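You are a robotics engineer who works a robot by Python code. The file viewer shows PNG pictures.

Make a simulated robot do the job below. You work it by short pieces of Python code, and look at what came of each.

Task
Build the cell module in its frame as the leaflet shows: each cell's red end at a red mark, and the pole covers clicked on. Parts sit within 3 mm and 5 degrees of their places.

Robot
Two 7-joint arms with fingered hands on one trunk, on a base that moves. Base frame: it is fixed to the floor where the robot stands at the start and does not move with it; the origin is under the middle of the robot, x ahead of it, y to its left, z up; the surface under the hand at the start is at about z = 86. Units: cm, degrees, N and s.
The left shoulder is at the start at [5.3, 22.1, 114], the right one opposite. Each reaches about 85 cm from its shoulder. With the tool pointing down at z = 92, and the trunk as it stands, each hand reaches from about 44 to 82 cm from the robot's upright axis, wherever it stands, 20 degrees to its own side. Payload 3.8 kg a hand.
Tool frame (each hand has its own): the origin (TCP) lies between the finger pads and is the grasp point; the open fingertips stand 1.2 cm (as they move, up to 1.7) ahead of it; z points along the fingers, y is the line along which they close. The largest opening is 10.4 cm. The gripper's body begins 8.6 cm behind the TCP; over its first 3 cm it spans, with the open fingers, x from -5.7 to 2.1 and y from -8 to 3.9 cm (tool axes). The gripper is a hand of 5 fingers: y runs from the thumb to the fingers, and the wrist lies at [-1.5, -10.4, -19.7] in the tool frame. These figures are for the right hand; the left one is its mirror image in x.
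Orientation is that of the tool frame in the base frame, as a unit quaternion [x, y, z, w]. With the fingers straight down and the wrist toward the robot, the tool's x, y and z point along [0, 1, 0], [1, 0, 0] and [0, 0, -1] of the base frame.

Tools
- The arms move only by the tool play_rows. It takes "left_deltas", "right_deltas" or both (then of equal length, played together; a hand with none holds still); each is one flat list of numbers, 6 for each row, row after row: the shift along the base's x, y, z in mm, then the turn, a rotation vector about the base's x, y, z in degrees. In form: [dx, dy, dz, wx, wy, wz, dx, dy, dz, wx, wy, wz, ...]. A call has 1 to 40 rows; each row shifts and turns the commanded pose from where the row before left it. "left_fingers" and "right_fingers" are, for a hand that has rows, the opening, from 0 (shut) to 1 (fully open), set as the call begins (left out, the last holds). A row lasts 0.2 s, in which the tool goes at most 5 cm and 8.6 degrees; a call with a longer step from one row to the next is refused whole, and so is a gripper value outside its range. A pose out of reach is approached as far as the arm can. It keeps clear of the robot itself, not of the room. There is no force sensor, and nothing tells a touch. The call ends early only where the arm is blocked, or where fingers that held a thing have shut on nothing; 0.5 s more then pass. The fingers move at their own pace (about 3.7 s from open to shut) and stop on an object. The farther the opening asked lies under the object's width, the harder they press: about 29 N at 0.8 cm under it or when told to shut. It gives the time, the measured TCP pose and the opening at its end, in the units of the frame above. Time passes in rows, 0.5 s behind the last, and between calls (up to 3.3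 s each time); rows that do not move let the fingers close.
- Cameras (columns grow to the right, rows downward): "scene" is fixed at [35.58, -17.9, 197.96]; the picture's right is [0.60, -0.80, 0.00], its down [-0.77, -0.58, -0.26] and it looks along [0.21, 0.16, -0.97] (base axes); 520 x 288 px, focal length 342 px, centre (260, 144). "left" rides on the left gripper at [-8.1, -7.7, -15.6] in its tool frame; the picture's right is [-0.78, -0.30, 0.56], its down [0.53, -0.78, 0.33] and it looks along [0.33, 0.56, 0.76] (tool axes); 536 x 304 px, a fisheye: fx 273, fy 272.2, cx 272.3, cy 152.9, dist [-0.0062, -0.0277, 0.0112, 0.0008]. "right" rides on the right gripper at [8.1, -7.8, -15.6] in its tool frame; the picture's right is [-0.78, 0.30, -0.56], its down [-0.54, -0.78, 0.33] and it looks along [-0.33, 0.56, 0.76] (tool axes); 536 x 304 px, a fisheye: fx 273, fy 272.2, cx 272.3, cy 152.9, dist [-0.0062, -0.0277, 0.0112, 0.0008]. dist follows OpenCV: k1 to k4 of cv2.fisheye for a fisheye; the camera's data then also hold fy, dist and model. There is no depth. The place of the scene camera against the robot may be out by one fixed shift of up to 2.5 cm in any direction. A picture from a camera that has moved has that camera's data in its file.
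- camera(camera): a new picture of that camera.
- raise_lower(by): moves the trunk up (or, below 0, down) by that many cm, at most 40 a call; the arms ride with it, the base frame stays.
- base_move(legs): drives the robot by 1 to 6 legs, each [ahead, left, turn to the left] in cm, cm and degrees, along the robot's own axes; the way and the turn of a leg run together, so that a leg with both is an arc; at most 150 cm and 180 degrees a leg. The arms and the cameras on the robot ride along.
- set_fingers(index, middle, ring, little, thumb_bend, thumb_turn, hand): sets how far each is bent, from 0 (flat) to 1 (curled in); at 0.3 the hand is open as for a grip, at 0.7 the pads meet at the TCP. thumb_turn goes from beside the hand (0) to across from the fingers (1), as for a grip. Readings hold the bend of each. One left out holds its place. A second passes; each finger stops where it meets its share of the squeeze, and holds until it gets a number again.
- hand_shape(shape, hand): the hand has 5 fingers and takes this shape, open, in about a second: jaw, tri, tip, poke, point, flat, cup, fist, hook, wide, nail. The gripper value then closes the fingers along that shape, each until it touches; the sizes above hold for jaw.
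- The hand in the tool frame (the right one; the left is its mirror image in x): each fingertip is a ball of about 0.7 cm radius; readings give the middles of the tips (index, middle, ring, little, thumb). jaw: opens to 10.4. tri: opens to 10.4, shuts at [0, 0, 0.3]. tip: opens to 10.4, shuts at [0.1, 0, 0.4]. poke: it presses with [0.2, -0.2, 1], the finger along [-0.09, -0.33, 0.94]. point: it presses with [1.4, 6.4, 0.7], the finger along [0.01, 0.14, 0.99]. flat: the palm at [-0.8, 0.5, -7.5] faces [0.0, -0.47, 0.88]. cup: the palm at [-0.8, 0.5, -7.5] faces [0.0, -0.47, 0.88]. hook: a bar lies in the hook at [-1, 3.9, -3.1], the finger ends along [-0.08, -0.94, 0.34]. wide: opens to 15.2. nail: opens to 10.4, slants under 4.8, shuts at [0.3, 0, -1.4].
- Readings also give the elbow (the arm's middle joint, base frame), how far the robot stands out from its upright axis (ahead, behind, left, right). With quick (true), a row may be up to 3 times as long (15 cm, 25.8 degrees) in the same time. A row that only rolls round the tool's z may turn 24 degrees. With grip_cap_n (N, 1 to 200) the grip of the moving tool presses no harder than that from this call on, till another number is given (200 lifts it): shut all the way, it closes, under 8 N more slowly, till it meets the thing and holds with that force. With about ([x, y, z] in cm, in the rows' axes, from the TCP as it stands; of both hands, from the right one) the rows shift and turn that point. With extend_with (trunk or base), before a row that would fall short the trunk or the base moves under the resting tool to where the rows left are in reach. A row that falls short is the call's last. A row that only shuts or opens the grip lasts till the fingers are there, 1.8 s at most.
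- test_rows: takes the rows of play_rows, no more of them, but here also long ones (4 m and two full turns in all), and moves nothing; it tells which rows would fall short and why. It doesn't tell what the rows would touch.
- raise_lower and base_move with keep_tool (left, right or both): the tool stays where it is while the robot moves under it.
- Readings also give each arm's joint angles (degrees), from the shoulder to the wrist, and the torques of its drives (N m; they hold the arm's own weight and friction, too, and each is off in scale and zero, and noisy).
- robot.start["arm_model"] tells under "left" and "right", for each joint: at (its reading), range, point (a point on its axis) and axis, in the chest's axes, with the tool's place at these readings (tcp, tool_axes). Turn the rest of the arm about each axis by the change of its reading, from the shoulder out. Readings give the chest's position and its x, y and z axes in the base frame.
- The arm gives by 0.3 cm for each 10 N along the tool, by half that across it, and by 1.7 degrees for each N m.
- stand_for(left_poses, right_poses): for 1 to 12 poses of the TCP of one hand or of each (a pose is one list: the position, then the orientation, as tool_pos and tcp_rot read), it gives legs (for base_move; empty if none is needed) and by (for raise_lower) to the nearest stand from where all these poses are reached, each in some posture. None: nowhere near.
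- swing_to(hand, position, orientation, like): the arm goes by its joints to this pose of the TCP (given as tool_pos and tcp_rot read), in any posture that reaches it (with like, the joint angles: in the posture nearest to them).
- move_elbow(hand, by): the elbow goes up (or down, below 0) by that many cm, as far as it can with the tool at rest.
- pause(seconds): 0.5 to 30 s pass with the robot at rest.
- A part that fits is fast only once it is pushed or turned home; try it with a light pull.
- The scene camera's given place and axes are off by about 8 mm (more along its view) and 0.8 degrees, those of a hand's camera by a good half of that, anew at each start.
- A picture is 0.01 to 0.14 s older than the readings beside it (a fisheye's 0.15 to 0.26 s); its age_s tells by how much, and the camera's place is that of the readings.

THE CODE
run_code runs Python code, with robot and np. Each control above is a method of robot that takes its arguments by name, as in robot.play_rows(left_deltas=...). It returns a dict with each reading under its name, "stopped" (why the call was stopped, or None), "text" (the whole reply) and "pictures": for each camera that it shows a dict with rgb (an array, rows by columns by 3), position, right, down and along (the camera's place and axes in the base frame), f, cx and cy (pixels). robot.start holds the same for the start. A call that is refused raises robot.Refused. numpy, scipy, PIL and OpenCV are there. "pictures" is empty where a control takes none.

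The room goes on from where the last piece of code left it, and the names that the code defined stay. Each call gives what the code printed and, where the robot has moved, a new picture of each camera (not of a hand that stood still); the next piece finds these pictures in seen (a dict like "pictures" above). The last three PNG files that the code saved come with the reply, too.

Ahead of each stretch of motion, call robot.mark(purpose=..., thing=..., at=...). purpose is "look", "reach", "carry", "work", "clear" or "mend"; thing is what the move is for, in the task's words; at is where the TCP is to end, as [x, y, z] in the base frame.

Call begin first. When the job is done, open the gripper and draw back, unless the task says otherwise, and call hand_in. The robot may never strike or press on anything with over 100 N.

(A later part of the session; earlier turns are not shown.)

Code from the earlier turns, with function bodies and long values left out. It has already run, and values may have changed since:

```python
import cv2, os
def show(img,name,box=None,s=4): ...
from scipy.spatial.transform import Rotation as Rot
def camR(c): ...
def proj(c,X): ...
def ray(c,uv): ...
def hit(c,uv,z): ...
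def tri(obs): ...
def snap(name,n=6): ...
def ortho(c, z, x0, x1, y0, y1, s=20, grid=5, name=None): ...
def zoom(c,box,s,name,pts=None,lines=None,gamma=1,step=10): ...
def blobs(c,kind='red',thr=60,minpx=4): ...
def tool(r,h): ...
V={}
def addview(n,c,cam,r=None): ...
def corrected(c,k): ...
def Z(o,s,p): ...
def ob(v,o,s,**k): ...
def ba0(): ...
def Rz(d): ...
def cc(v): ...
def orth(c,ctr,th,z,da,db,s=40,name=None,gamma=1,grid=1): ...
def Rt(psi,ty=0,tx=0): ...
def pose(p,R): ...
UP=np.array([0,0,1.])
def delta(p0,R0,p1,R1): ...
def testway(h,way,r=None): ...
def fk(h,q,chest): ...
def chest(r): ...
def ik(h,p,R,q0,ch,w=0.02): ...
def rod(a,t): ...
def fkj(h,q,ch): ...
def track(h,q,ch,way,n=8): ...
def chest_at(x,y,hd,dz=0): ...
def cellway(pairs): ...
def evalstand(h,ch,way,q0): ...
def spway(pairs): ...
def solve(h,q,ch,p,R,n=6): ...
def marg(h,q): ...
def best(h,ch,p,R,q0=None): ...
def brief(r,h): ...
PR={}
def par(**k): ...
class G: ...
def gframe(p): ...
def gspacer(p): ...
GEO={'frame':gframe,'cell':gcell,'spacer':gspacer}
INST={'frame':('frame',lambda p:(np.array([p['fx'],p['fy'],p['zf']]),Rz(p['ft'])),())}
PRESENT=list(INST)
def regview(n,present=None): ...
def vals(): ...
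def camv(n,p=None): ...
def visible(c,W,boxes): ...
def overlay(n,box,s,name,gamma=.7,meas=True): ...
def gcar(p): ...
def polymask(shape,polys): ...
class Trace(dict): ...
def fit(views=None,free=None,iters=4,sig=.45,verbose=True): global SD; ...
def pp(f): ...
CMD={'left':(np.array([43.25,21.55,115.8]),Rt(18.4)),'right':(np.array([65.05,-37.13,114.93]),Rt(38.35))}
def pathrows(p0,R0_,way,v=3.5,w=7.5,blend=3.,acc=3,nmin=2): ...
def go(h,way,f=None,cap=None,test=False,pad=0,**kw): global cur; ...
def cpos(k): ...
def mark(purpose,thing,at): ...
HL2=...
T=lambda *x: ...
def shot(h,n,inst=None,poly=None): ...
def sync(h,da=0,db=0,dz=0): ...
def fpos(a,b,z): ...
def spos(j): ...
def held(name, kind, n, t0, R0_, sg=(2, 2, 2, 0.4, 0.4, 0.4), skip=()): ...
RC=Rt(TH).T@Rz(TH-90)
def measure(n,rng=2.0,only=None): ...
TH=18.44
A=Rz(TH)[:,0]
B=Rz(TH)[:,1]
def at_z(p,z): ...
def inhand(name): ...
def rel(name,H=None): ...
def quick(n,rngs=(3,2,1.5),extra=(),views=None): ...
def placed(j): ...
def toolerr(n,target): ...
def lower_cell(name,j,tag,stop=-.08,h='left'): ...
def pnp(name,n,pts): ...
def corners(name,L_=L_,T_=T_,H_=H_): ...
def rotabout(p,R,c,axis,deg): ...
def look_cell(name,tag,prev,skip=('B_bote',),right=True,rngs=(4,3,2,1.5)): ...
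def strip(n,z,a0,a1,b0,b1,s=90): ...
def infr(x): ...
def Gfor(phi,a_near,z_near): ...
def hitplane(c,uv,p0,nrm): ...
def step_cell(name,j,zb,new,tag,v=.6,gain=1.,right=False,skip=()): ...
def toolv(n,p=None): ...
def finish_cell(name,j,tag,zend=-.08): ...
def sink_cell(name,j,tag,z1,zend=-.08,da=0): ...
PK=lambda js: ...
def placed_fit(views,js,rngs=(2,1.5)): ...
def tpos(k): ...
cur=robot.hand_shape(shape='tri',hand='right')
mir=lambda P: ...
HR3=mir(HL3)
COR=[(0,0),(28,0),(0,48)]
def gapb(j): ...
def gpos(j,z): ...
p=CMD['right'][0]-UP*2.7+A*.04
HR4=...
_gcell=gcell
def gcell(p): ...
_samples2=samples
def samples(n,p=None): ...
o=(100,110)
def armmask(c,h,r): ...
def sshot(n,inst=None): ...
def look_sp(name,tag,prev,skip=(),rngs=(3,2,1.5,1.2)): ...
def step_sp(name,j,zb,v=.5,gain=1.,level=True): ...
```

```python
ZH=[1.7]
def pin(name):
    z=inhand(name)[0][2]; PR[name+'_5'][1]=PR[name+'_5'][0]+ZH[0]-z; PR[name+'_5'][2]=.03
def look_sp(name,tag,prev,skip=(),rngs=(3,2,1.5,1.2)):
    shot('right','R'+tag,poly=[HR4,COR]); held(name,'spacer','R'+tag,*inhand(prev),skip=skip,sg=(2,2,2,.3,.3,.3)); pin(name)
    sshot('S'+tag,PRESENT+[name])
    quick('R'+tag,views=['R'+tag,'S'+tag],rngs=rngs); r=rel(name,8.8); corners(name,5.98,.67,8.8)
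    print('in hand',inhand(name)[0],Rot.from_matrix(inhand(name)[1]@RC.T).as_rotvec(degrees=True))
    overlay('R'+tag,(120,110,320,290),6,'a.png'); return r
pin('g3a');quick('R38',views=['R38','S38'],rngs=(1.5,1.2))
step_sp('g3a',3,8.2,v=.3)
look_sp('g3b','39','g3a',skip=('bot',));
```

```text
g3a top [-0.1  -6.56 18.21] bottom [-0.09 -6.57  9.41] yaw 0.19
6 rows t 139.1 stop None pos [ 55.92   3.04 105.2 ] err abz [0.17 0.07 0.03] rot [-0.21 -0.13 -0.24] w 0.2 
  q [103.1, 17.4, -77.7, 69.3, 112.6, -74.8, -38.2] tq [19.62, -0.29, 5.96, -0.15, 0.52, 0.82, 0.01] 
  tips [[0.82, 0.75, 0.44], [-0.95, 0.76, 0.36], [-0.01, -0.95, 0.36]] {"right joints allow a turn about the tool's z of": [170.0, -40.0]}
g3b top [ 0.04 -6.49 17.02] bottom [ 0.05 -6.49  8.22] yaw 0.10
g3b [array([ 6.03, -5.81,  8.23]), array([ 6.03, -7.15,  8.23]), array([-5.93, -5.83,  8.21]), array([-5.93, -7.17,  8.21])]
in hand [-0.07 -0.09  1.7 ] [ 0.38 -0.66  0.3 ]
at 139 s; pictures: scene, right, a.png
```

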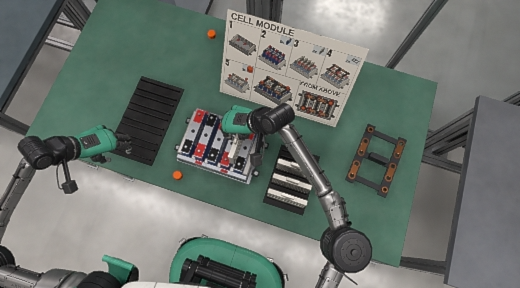

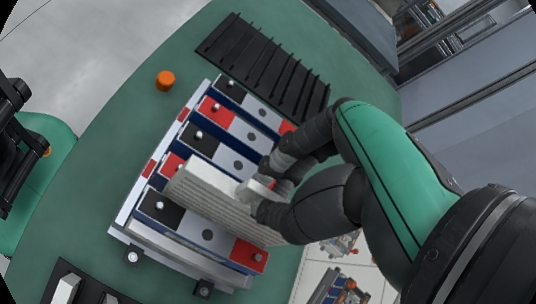

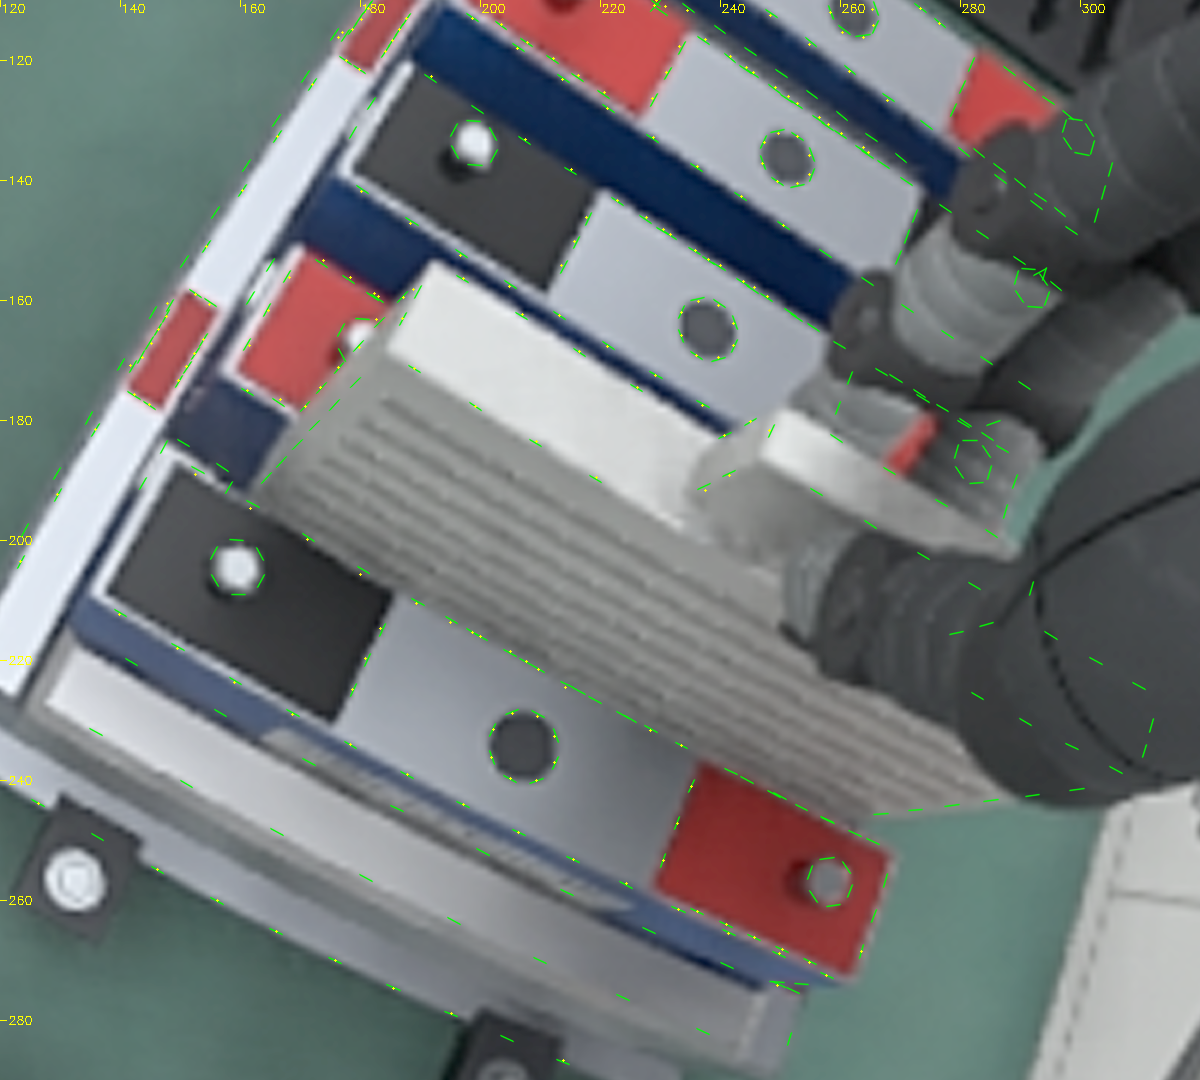

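```python
def sink_sp(name,j,tag,aim=-.03):
    top,bot,yaw=rel(name,8.8); p,R=CMD['right']; p=p+A*(aim-bot[0])*.8+B*(gapb(j)-top[1])*.5
    go('right',[(p-UP*(bot[2]-5.3),R,.7),(p-UP*(bot[2]-3.9),R,.35)],acc=2)
    top,bot,yaw=look_sp(name+'r',tag+'r',name,skip=('bot',))
    dR=Rot.from_matrix(inhand(name+'r')[1]@inhand(name)[1].T).as_rotvec(degrees=True)
    if abs(bot[2]-3.9)>.25 or abs(dR[1])>1.2: raise RuntimeError('check ribs')
    p,R=CMD['right']; p=p+A*(aim-top[0])*.5+B*(gapb(j)-top[1])*.5
    go('right',[(p-UP*(bot[2]-.7),R,.7),(p-UP*(bot[2]+.05),R,.35)],acc=2)
    return look_sp(name+'s',tag+'s',name+'r',skip=('bot','vert'))
sink_sp('g3b',3,'40');
```

```text
g3b top [ 0.04 -6.49 17.02] bottom [ 0.05 -6.49  8.22] yaw 0.10
10 rows t 141.5 stop None pos [ 55.88   2.87 101.3 ] err abz [ 0.14 -0.07  0.45] rot [-0.1  -0.11 -0.24] w 0.15 
  q [99.4, 18.9, -79.7, 72.0, 111.0, -70.7, -39.3] tq [16.66, -0.65, 4.76, 1.02, 0.67, -0.28, 0.05] 
  tips [[0.74, 0.72, 0.37], [-0.91, 0.65, 0.37], [-0.01, -0.95, 0.36]] {"right joints allow a turn about the tool's z of": [180.0, -50.0]}
g3br top [-0.03 -6.53 12.96] bottom [-0.22 -6.44  4.16] yaw 0.85
g3br [array([ 5.74, -5.68,  4.03]), array([ 5.76, -7.02,  4.02]), array([-6.21, -5.86,  4.3 ]), array([-6.19, -7.2 ,  4.29])]
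in hand [-0.03 -0.06  1.69] [-0.06  0.79 -0.55]
Traceback (most recent call last):
  File "code65", line 11, in <module>
    sink_sp('g3b',3,'40');
    ~~~~~~~^^^^^^^^^^^^^^
  File "code65", line 7, in sink_sp
    if abs(bot[2]-3.9)>.25 or abs(dR[1])>1.2: raise RuntimeError('check ribs')
                                              ^^^^^^^^^^^^^^^^^^^^^^^^^^^^^^^^
RuntimeError: check ribs
at 141 s; pictures: scene, right, a.png
```

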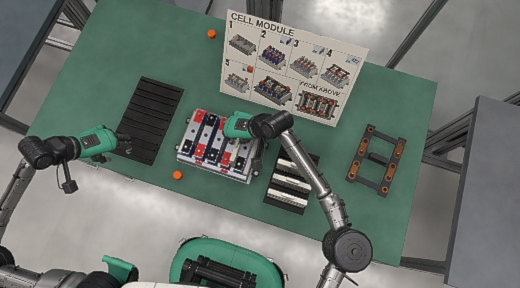

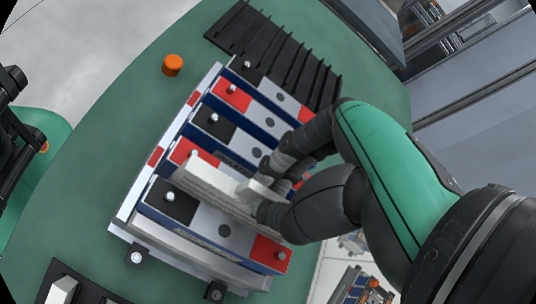

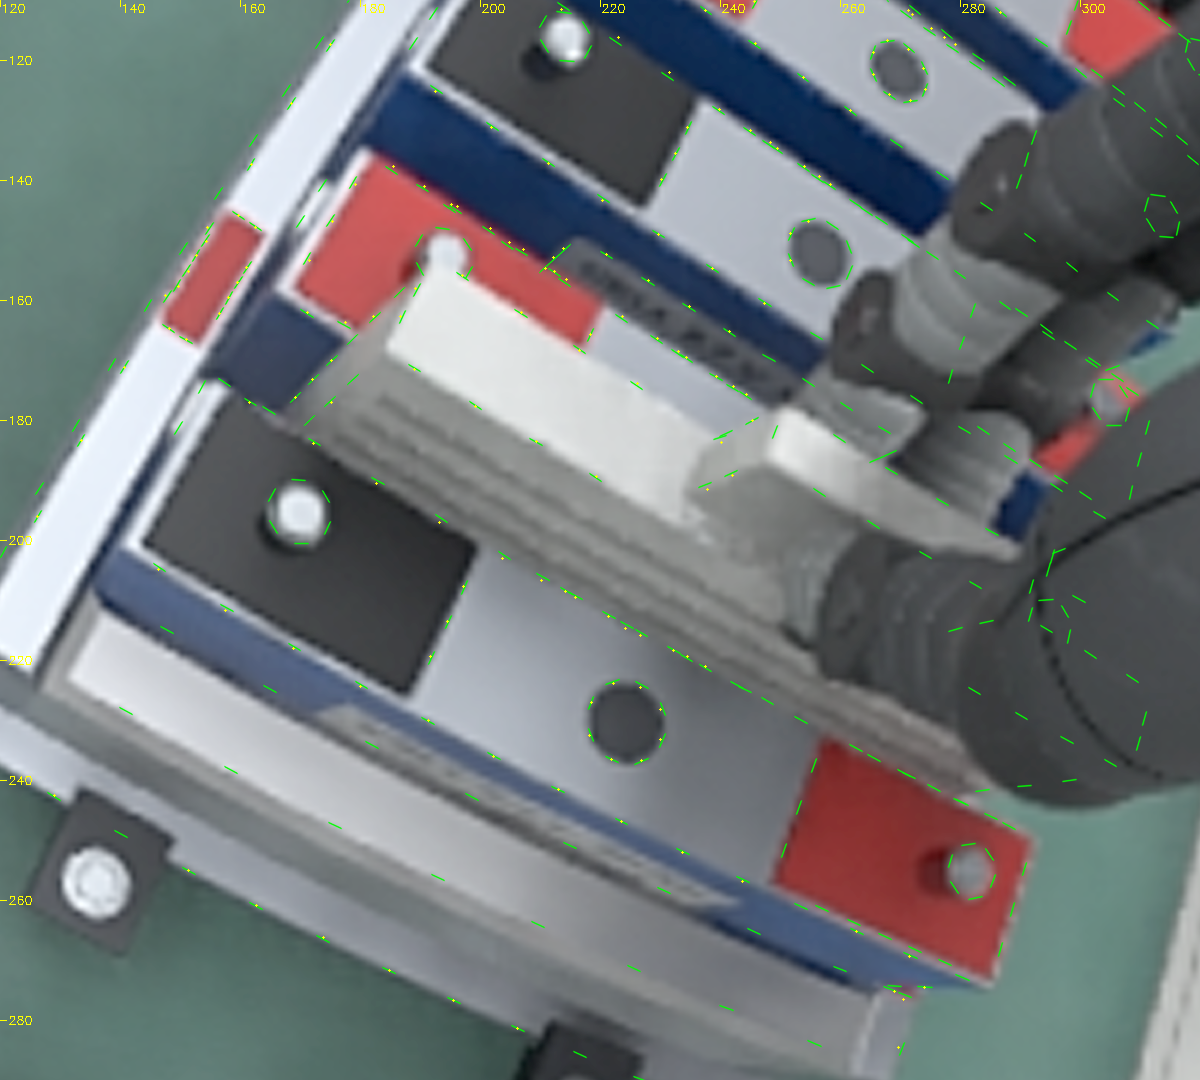

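```python
p,R=CMD['right']; p,R=rotabout(p,R,p,B,-1.1)
go('right',[(p+UP*.3,R,.1)],w=.4,acc=1)
look_sp('g3c','41','g3br',skip=('bot',));
```

```text
3 rows t 142.2 stop None pos [ 55.71   2.86 101.28] err abz [-0.02 -0.03  0.13] rot [-0.07  0.07 -0.02] w 0.15 
  q [99.5, 19.3, -79.7, 73.0, 110.4, -70.3, -39.2] tq [18.64, -0.5, 5.23, 0.65, 0.5, 0.41, 0.0] 
  tips [[0.9, 0.7, 0.42], [-0.91, 0.65, 0.37], [0.02, -0.95, 0.29]] {"right joints allow a turn about the tool's z of": [180.0, -50.0]}
g3c top [-0.06 -6.45 12.98] bottom [-0.24 -6.47  4.19] yaw 1.34
g3c [array([ 5.72, -5.67,  4.06]), array([ 5.75, -7.  ,  4.06]), array([-6.23, -5.94,  4.31]), array([-6.2 , -7.28,  4.31])]
in hand [-0.01 -0.06  1.69] [ 0.79  1.49 -1.07]
at 142 s; pictures: scene, a.png
```

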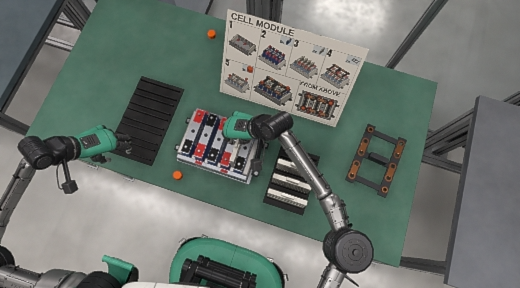

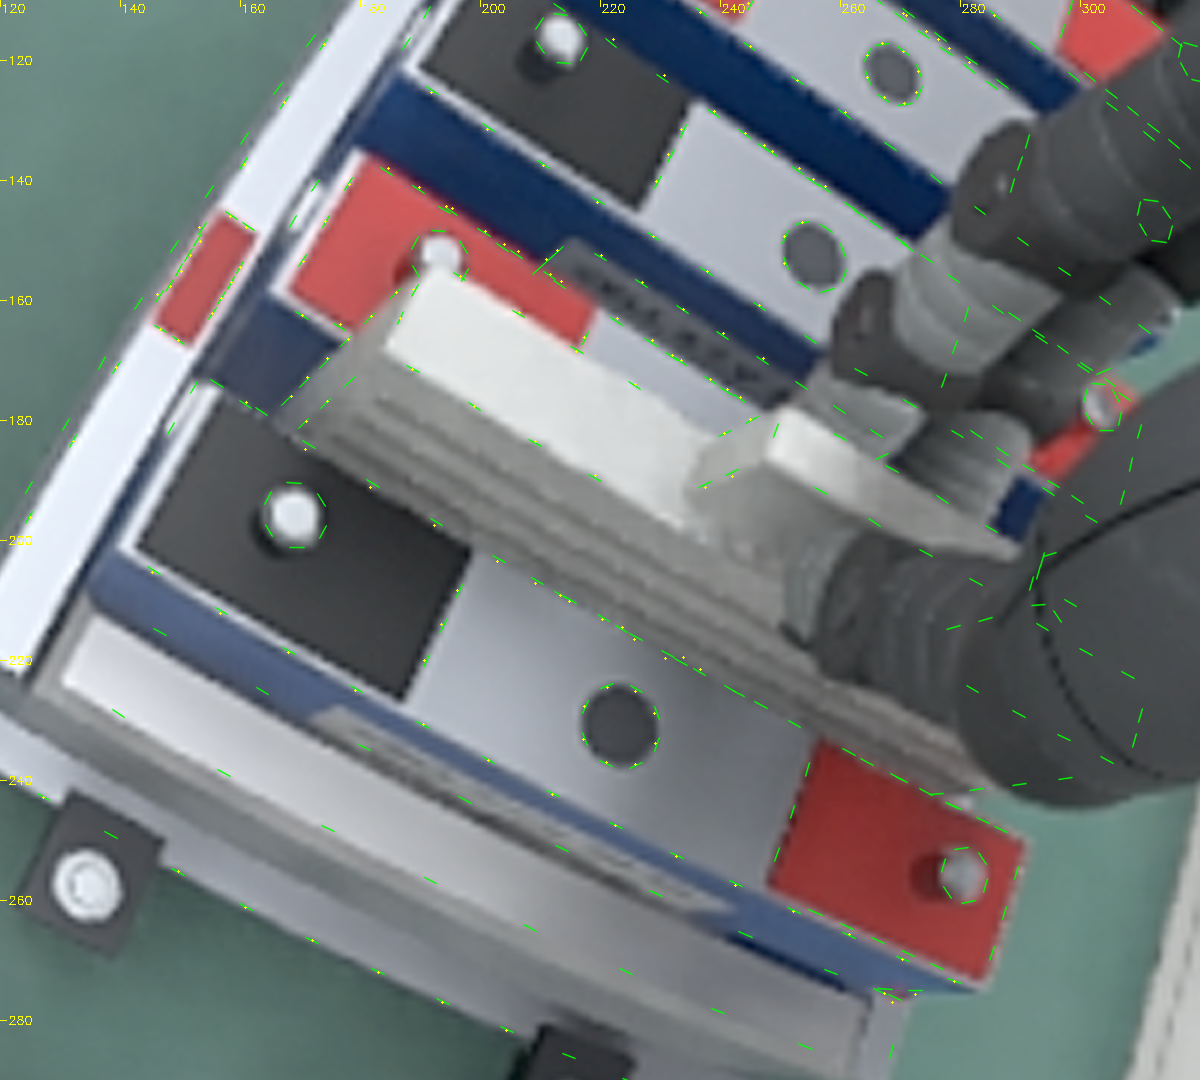

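```python
p,R=CMD['right']; p,R=rotabout(p,R,p,B,-.5)
go('right',[(p+UP*.2+A*.1,R,.1)],w=.4,acc=1)
look_sp('g3d','42','g3c',skip=('bot',));
```

```text
3 rows t 143.1 stop None pos [ 55.88   2.98 101.44] err abz [0.08 0.03 0.09] rot [-0.02 -0.01  0.21] w 0.15 
  q [99.6, 19.4, -79.6, 73.3, 110.1, -70.1, -39.3] tq [19.4, 0.4, 6.21, 0.09, 0.46, 0.88, -0.01] 
  tips [[0.94, 0.83, 0.49], [-0.89, 0.8, 0.44], [0.02, -0.95, 0.29]] {"right joints allow a turn about the tool's z of": [180.0, -50.0]}
g3d top [-0.09 -6.47 13.05] bottom [ 0.06 -6.7   4.25] yaw 1.29
g3d [array([ 6.03, -5.9 ,  4.34]), array([ 6.06, -7.24,  4.37]), array([-5.93, -6.16,  4.14]), array([-5.9 , -7.5 ,  4.17])]
in hand [-0.01 -0.04  1.71] [ 1.83 -0.05 -0.56]
at 143 s; pictures: scene, a.png
```

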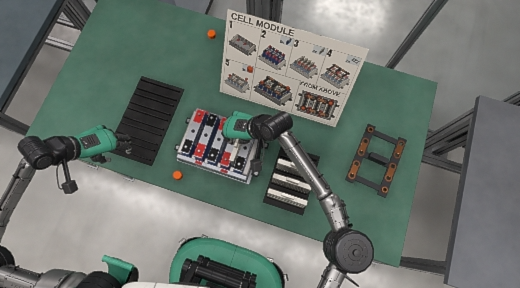

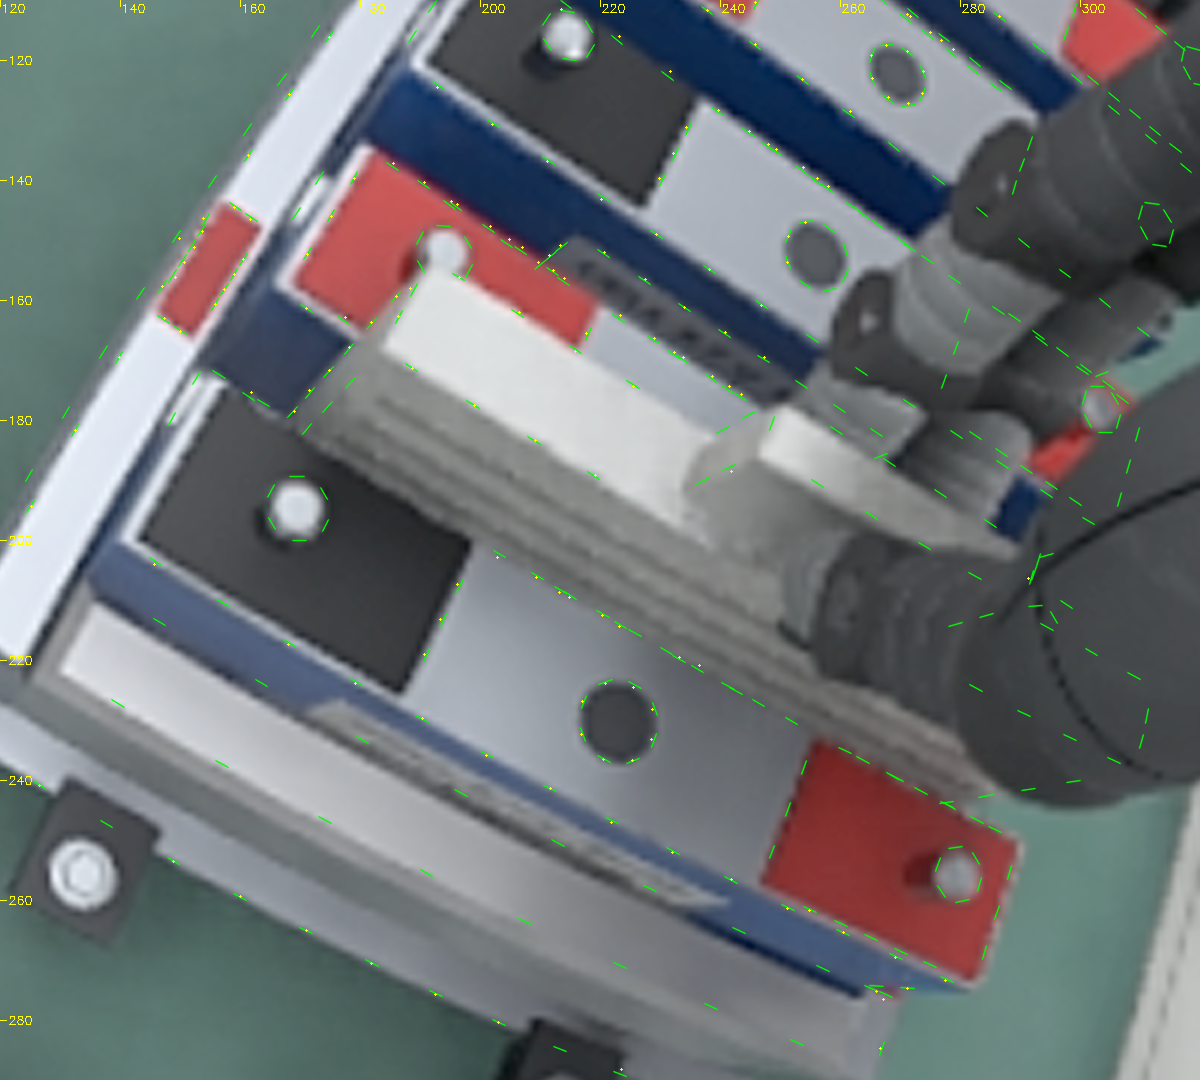

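```python
p,R=CMD['right']; R=Rz(-.4)@R
go('right',[(p-UP*1.0,R,.25)],acc=2)
look_sp('g3e','43','g3d',skip=('bot',));
```

```text
5 rows t 144.3 stop None pos [ 55.5    2.87 100.96] err abz [-0.32  0.05  0.61] rot [0.21 0.03 0.16] w 0.16 
  q [99.0, 19.9, -79.7, 74.3, 109.5, -69.2, -38.7] tq [14.97, 2.41, 3.97, -1.59, -1.35, 0.96, -0.24] 
  tips [[1.04, 0.73, 0.38], [-0.96, 0.65, 0.45], [0.02, -0.95, 0.29]] {"right joints allow a turn about the tool's z of": [180.0, -50.0]}
g3e top [-0.24 -6.34 12.79] bottom [ 0.19 -6.46  4.  ] yaw 0.09
g3e [array([ 6.17, -5.78,  4.29]), array([ 6.17, -7.12,  4.3 ]), array([-5.78, -5.8 ,  3.69]), array([-5.78, -7.14,  3.71])]
in hand [-0.01 -0.02  1.7 ] [ 1.51 -1.63  0.25]
at 144 s; pictures: scene, right, a.png
```

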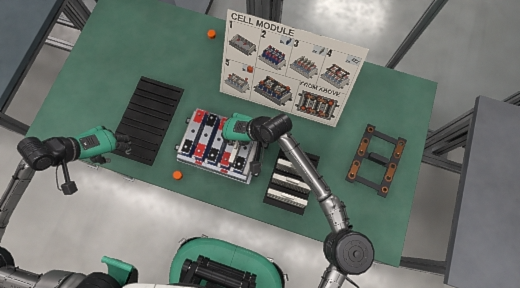

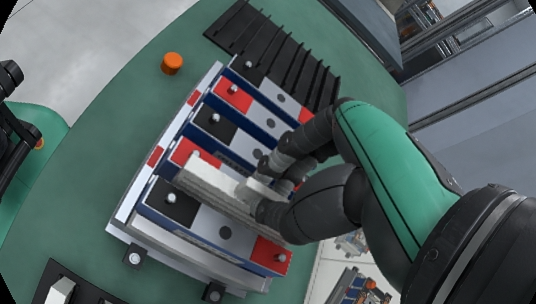

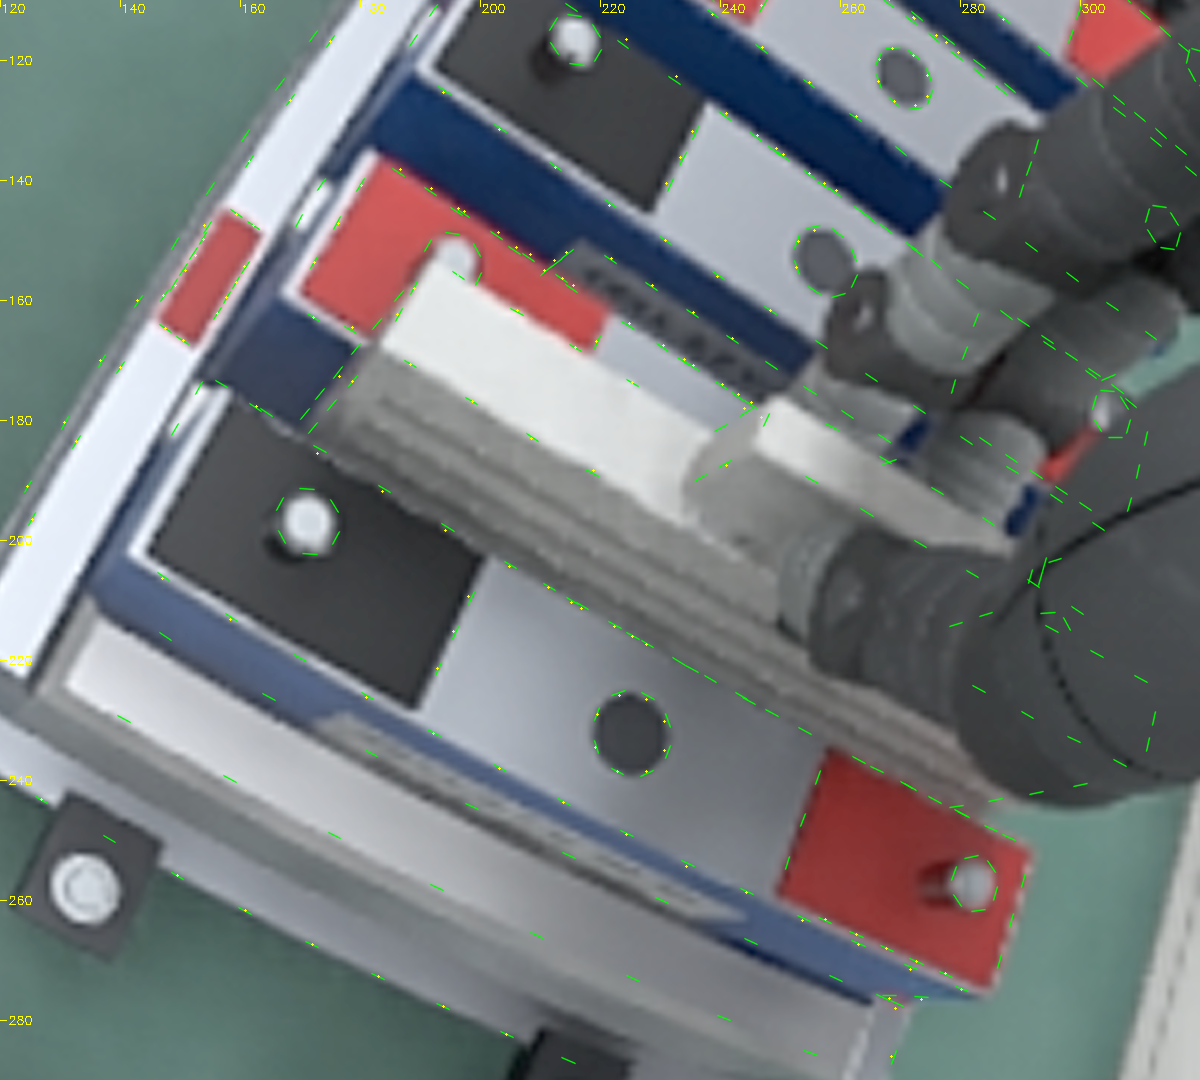

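```python
p,R=CMD['right']
go('right',[(p+UP*.62-A*.15-B*.05,R,.2),(p+UP*.62-A*.38-B*.05,R,.12)],acc=1)
look_sp('g3f','44','g3e',skip=('bot',));
```

```text
6 rows t 145.9 stop None pos [ 55.59   2.73 101.15] err abz [ 0.1  -0.06  0.18] rot [-0.02 -0.    0.02] w 0.16 
  q [99.1, 20.3, -79.5, 75.2, 109.3, -69.4, -38.0] tq [19.11, 0.38, 6.18, 0.46, 0.35, 0.94, 0.04] 
  tips [[1.04, 0.73, 0.38], [-0.96, 0.65, 0.45], [0.02, -0.95, 0.29]] {"right joints allow a turn about the tool's z of": [180.0, -50.0]}
g3f top [-0.28 -6.55 12.75] bottom [ 0.04 -6.66  3.95] yaw 0.22
g3f [array([ 6.01, -5.97,  4.16]), array([ 6.01, -7.31,  4.18]), array([-5.94, -6.02,  3.73]), array([-5.94, -7.36,  3.75])]
in hand [-0.02 -0.11  1.7 ] [ 1.27 -0.91  0.03]
at 146 s; pictures: scene, a.png
```

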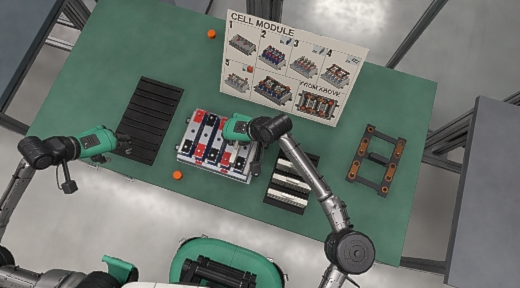

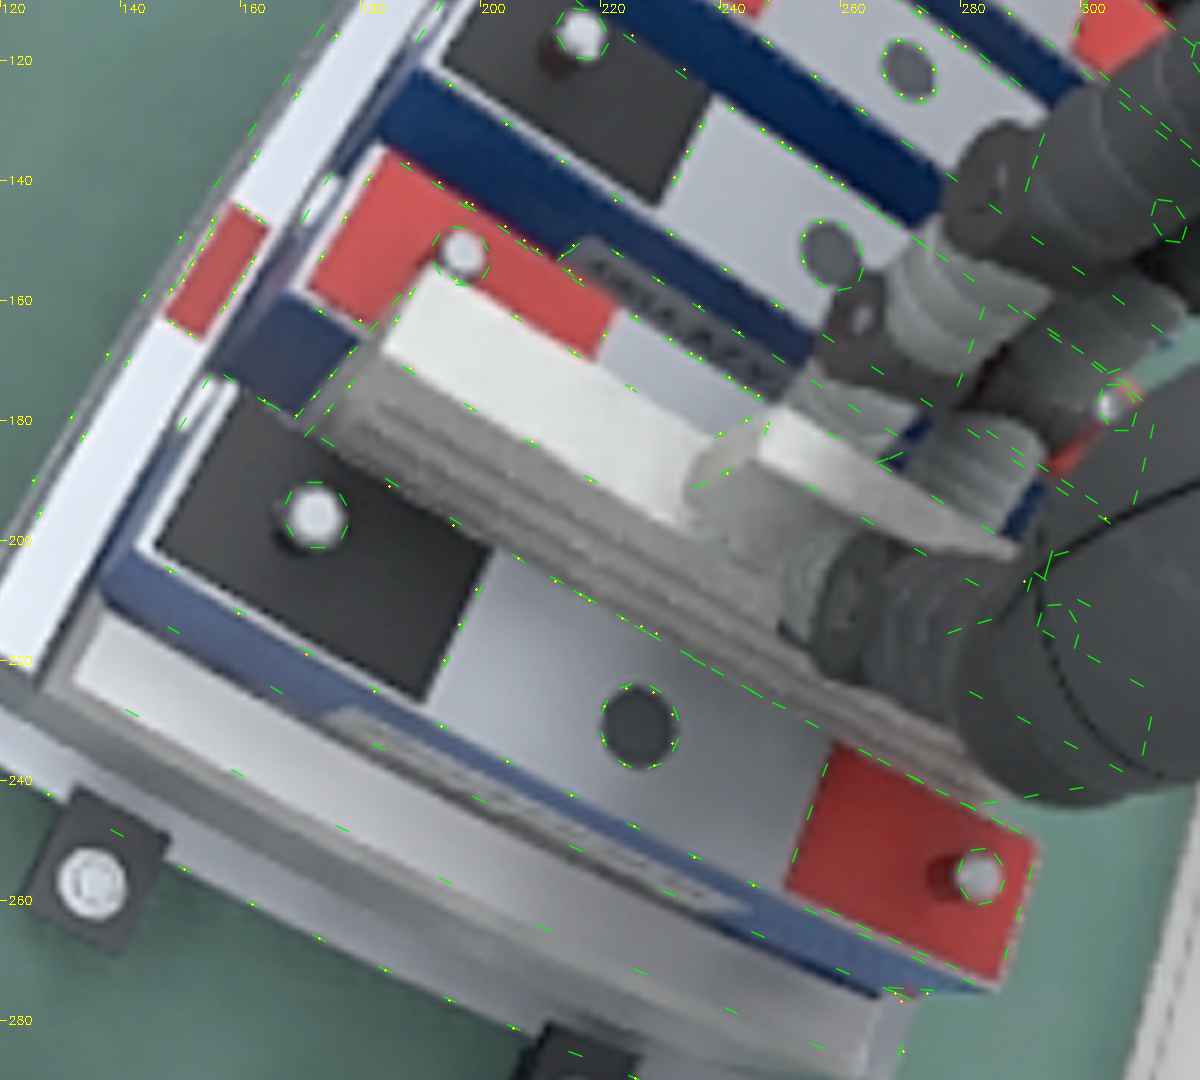

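```python
p,R=CMD['right']; p,R=rotabout(p,R,p,B,.9)
go('right',[(p-UP*.1+B*.04,R,.1),(p-UP*1.0+B*.04,R,.25)],w=.45,acc=2)
look_sp('g3g','45','g3f',skip=('bot',));
```

```text
7 rows t 147.6 stop None pos [ 55.56   2.87 100.14] err abz [0.12 0.04 0.17] rot [-0.3  -0.25  0.03] w 0.14 
  q [98.1, 19.8, -79.7, 74.4, 109.1, -69.4, -38.4] tq [19.58, 0.51, 6.18, 0.62, 0.45, 0.83, 0.01] 
  tips [[0.85, 0.7, 0.42], [-0.92, 0.77, 0.36], [0.04, -1.07, 0.28]] {"right joints allow a turn about the tool's z of": [180.0, -50.0]}
g3g top [-0.32 -6.56 11.95] bottom [-0.15 -6.84  3.16] yaw -0.48
g3g [array([ 5.83, -6.22,  3.26]), array([ 5.82, -7.56,  3.3 ]), array([-6.12, -6.12,  3.02]), array([-6.14, -7.46,  3.07])]
in hand [-0.06 -0.14  1.69] [ 2.18 -0.84  0.77]
at 148 s; pictures: scene, right, a.png
```

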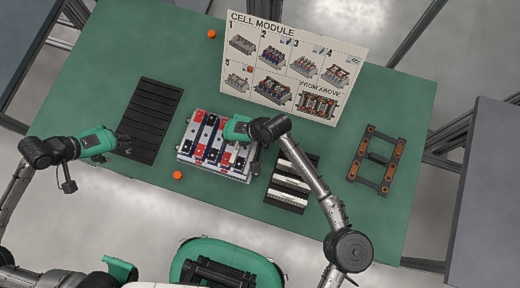

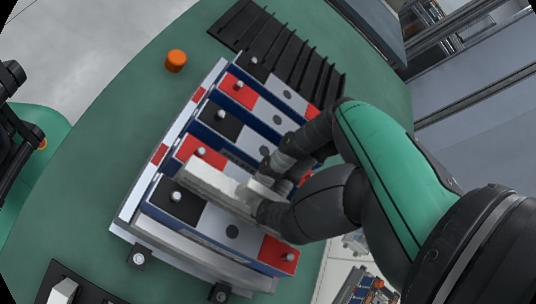

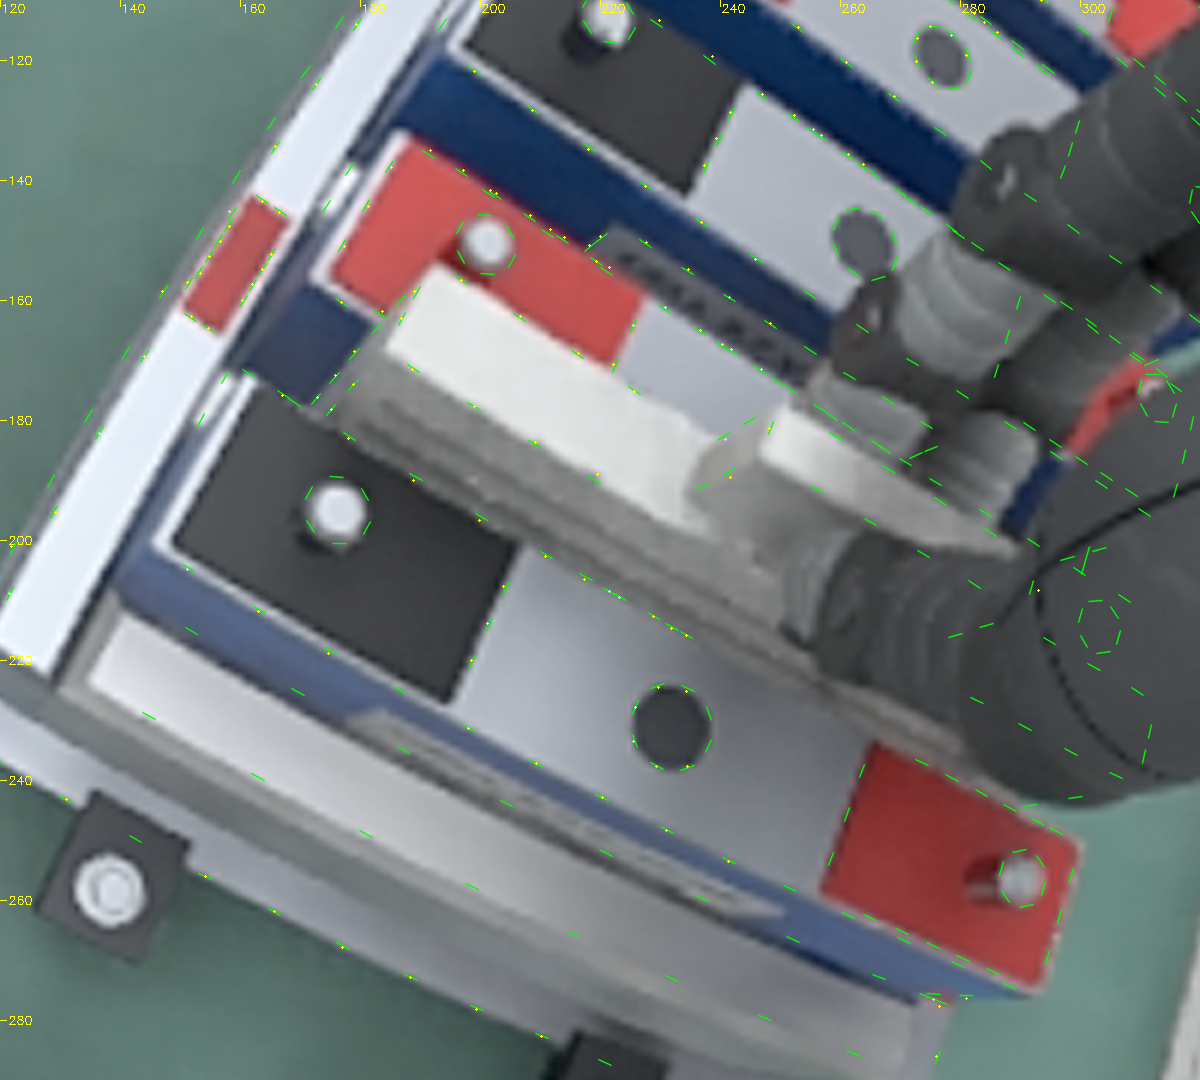

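```python
p,R=CMD['right']; p,R=rotabout(p,R,p-UP*10.5,B,.9); p=p+A*.12+B*.03
go('right',[(p-UP*.8,R,.35),(p-UP*2.5,R,.6),(p-UP*3.15,R,.35)],acc=2)
look_sp('g3h','46','g3g',skip=('bot','vert'));
```

```text
9 rows t 149.8 stop None pos [55.68  2.91 97.03] err abz [-0.04  0.01  0.22] rot [-0.1   0.16  0.17] w 0.15 
  q [95.7, 19.5, -81.6, 73.2, 109.5, -67.2, -40.5] tq [18.0, -0.52, 5.45, 0.2, 0.24, 0.47, -0.02] 
  tips [[0.85, 0.7, 0.42], [-0.87, 0.64, 0.43], [0.04, -1.07, 0.28]] {"right joints allow a turn about the tool's z of": [180.0, -50.0]}
g3h top [-0.12 -6.6   8.75] bottom [-0.14 -6.82 -0.05] yaw -0.87
g3h [array([ 5.85, -6.24, -0.08]), array([ 5.83, -7.58, -0.05]), array([-6.11, -6.05, -0.05]), array([-6.13, -7.39, -0.02])]
in hand [-0.08 -0.18  1.7 ] [ 1.97 -0.74  1.14]
at 150 s; pictures: scene, right, a.png
```

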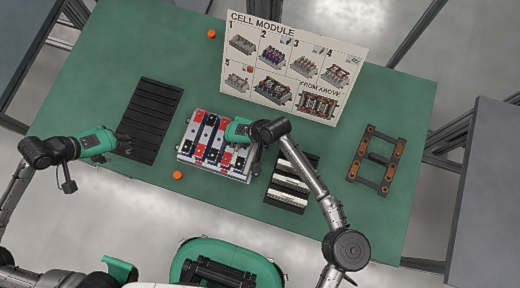

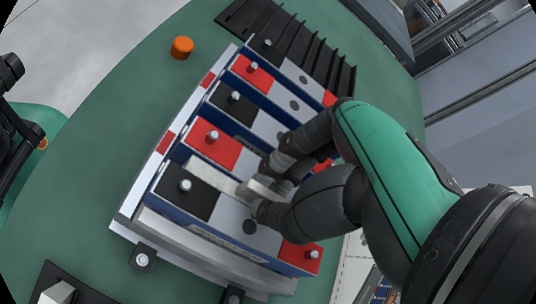

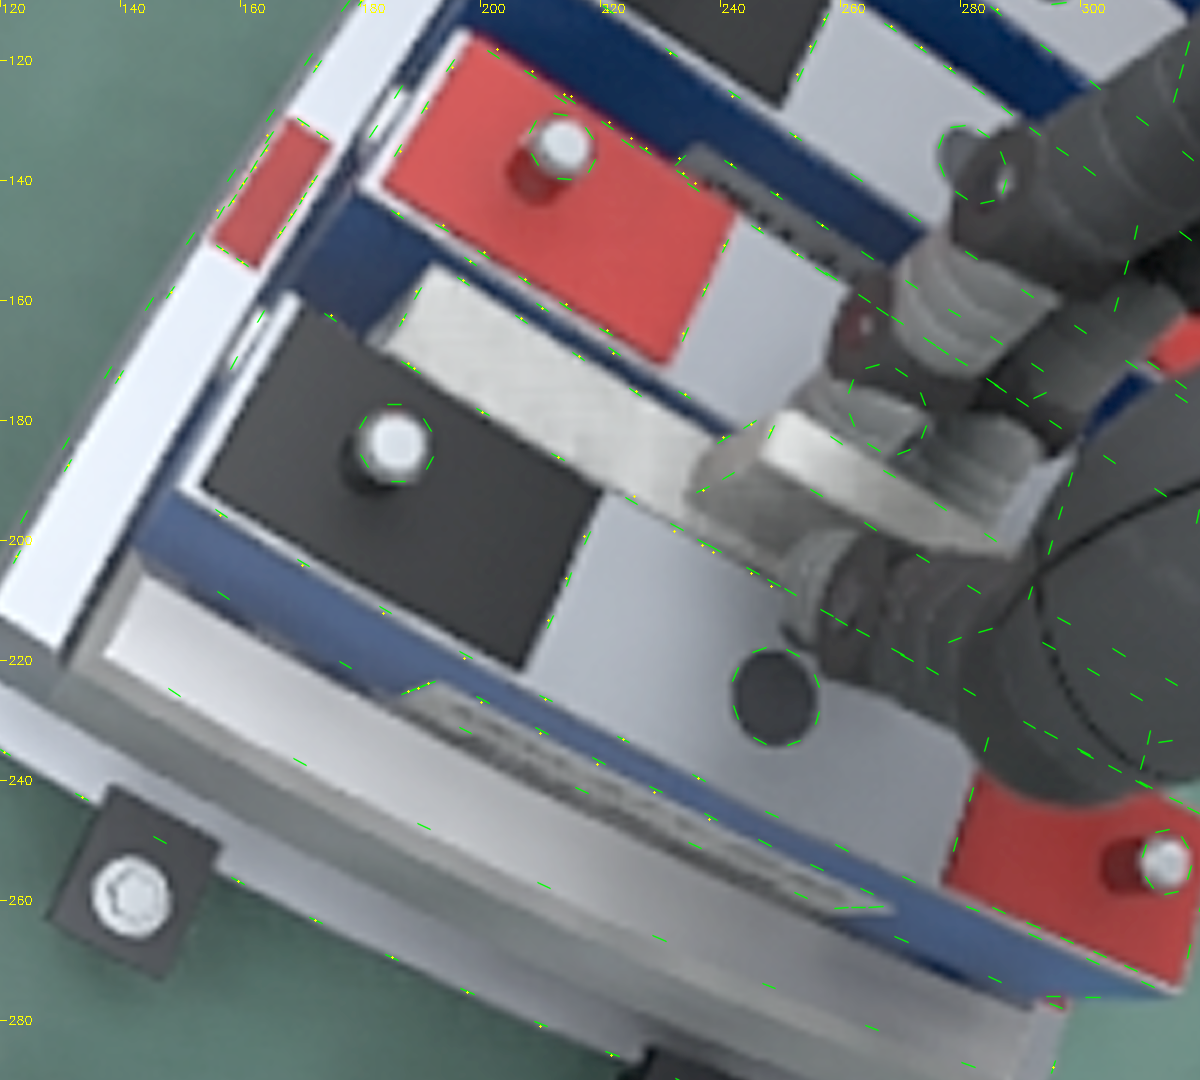

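```python
def placed_sp(j):
    par(**{f'q{j}a':(0,.2),f'q{j}b':(0,.2),f'q{j}t':(0,.8),f'q{j}z':(0,.3)})
    def f(p,j=j):
        t,R=INST['frame'][1](p)
        return t+R@np.array([p[f'q{j}a'],p['pitch']*(1.5-j)+p[f'q{j}b'],8.8+p[f'q{j}z']]),R@Rz(p[f'q{j}t'])
    INST[f'q{j}']=('spacer',f,('bot','vert')); PRESENT.append(f'q{j}')
NM=['first','second','third','fourth']
def next_spacer(k,j,tag):
    p,R=CMD['right']
    mark('clear',NM[2-k]+' spacer',p+UP*4)
    go('right',[],f=.17)
    placed_sp(j+1)
    g=tpos(k)-UP*.5
    mark('reach',NM[3-k]+' spacer',g)
    go('right',[(at_z(p,101.3),R,1.5),(at_z(g,101.3),Rt(TH),3.5),(g,Rt(TH),1.1)],f=.22)
    shot('right','R'+tag+'p',poly=[HR3,COR]);quick('R'+tag+'p'); e=toolerr('R'+tag+'p',tpos(k))
    if np.hypot(e[0],e[1])>.4: raise RuntimeError('off')
    ZH[0]=2.18+e[2]
    g=g-np.r_[e[:2],0]*(np.hypot(e[0],e[1])>.12)
    go('right',[(g,Rt(TH))],f=0,cap=15,acc=1,nmin=1,pad=4)
    PRESENT.remove(f's{k}')
    mark('carry',NM[3-k]+' spacer',gpos(j,97.1))
    Rs=Rot.from_rotvec(np.radians(-3.5)*B).as_matrix()@Rt(TH+90.4); d=-A*.45+B*.15
    go('right',[(g+UP*1.5,Rt(TH),1),(at_z(g,109.6),Rt(TH),2.5),(gpos(j,109.5)+d,Rs,3),(gpos(j,109.2)+d,Rs,.3),(gpos(j,106.9)+d,Rs,.8)],w=7)
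    return look_sp(f'g{k}',tag,'g3a',rngs=(4,3,2,1.5,1.2))
next_spacer(2,2,'47');print(gapb(2))
```

```text
1 rows t 151.3 stop None pos [55.75  3.01 96.97] err abz [0.06 0.08 0.16] rot [-0.21  0.14  0.17] w 1.73 
  q [95.7, 19.5, -81.6, 73.1, 109.5, -67.2, -40.5] tq [19.03, -0.01, 5.75, 0.28, 0.46, 0.58, 0.04] 
  tips [[0.87, 1.63, 0.57], [-0.85, 1.61, 0.43], [-0.02, -1.79, 0.31]] {"right joints allow a turn about the tool's z of": [180.0, -50.0]}
21 rows t 156.0 stop None pos [ 61.24 -15.36  97.25] err abz [-0.03  0.08  0.19] rot [ 0.13  0.19 -0.14] w 2.21 
  q [109.6, 51.0, -97.0, 115.2, 62.8, -73.2, 69.5] tq [14.28, -1.13, 6.03, -1.47, -0.88, 0.43, -0.02] 
  tips [[0.92, 1.81, 0.48], [-0.84, 1.94, 0.39], [-0.04, -1.99, 0.27]] {"right joints allow a turn about the tool's z of": [130.0, -200.0]}
tool-target abz [-0.04  0.03 -0.29]
5 rows t 158.2 stop None pos [ 61.26 -15.36  97.2 ] err abz [-0.01  0.07  0.14] rot [ 0.13  0.19 -0.14] w 0.12 
  q [109.6, 51.0, -97.0, 115.2, 62.7, -73.2, 69.5] tq [15.18, -0.77, 6.3, -1.1, -0.83, 0.3, 0.02] 
  tips [[0.9, 0.75, 0.4], [-0.86, 0.81, 0.47], [-0.02, -1.05, 0.27]] {"right joints allow a turn about the tool's z of": [130.0, -200.0]}
25 rows t 163.6 stop None pos [ 53.98   6.87 106.97] err abz [-0.05  0.02  0.07] rot [ 0.14  0.04 -0.29] w 0.18 
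  q [104.5, 12.0, -76.4, 68.6, 107.6, -72.9, -34.2] tq [19.39, 0.22, 5.83, -0.25, 0.37, 0.98, 0.01] 
  tips [[0.86, 0.84, 0.43], [-0.86, 0.81, 0.47], [-0.04, -1.03, 0.26]] {"right joints allow a turn about the tool's z of": [160.0, -40.0]}
g2 top [-0.22 -2.27 18.64] bottom [ 0.19 -2.43  9.86] yaw 0.49
g2 [array([ 6.16, -1.71, 10.12]), array([ 6.17, -3.05, 10.15]), array([-5.79, -1.81,  9.56]), array([-5.78, -3.15,  9.59])]
in hand [-0.14 -0.07  1.88] [ 1.05  0.83 -0.4 ]
-2.192074891659204
at 164 s; pictures: scene, right, a.png
```

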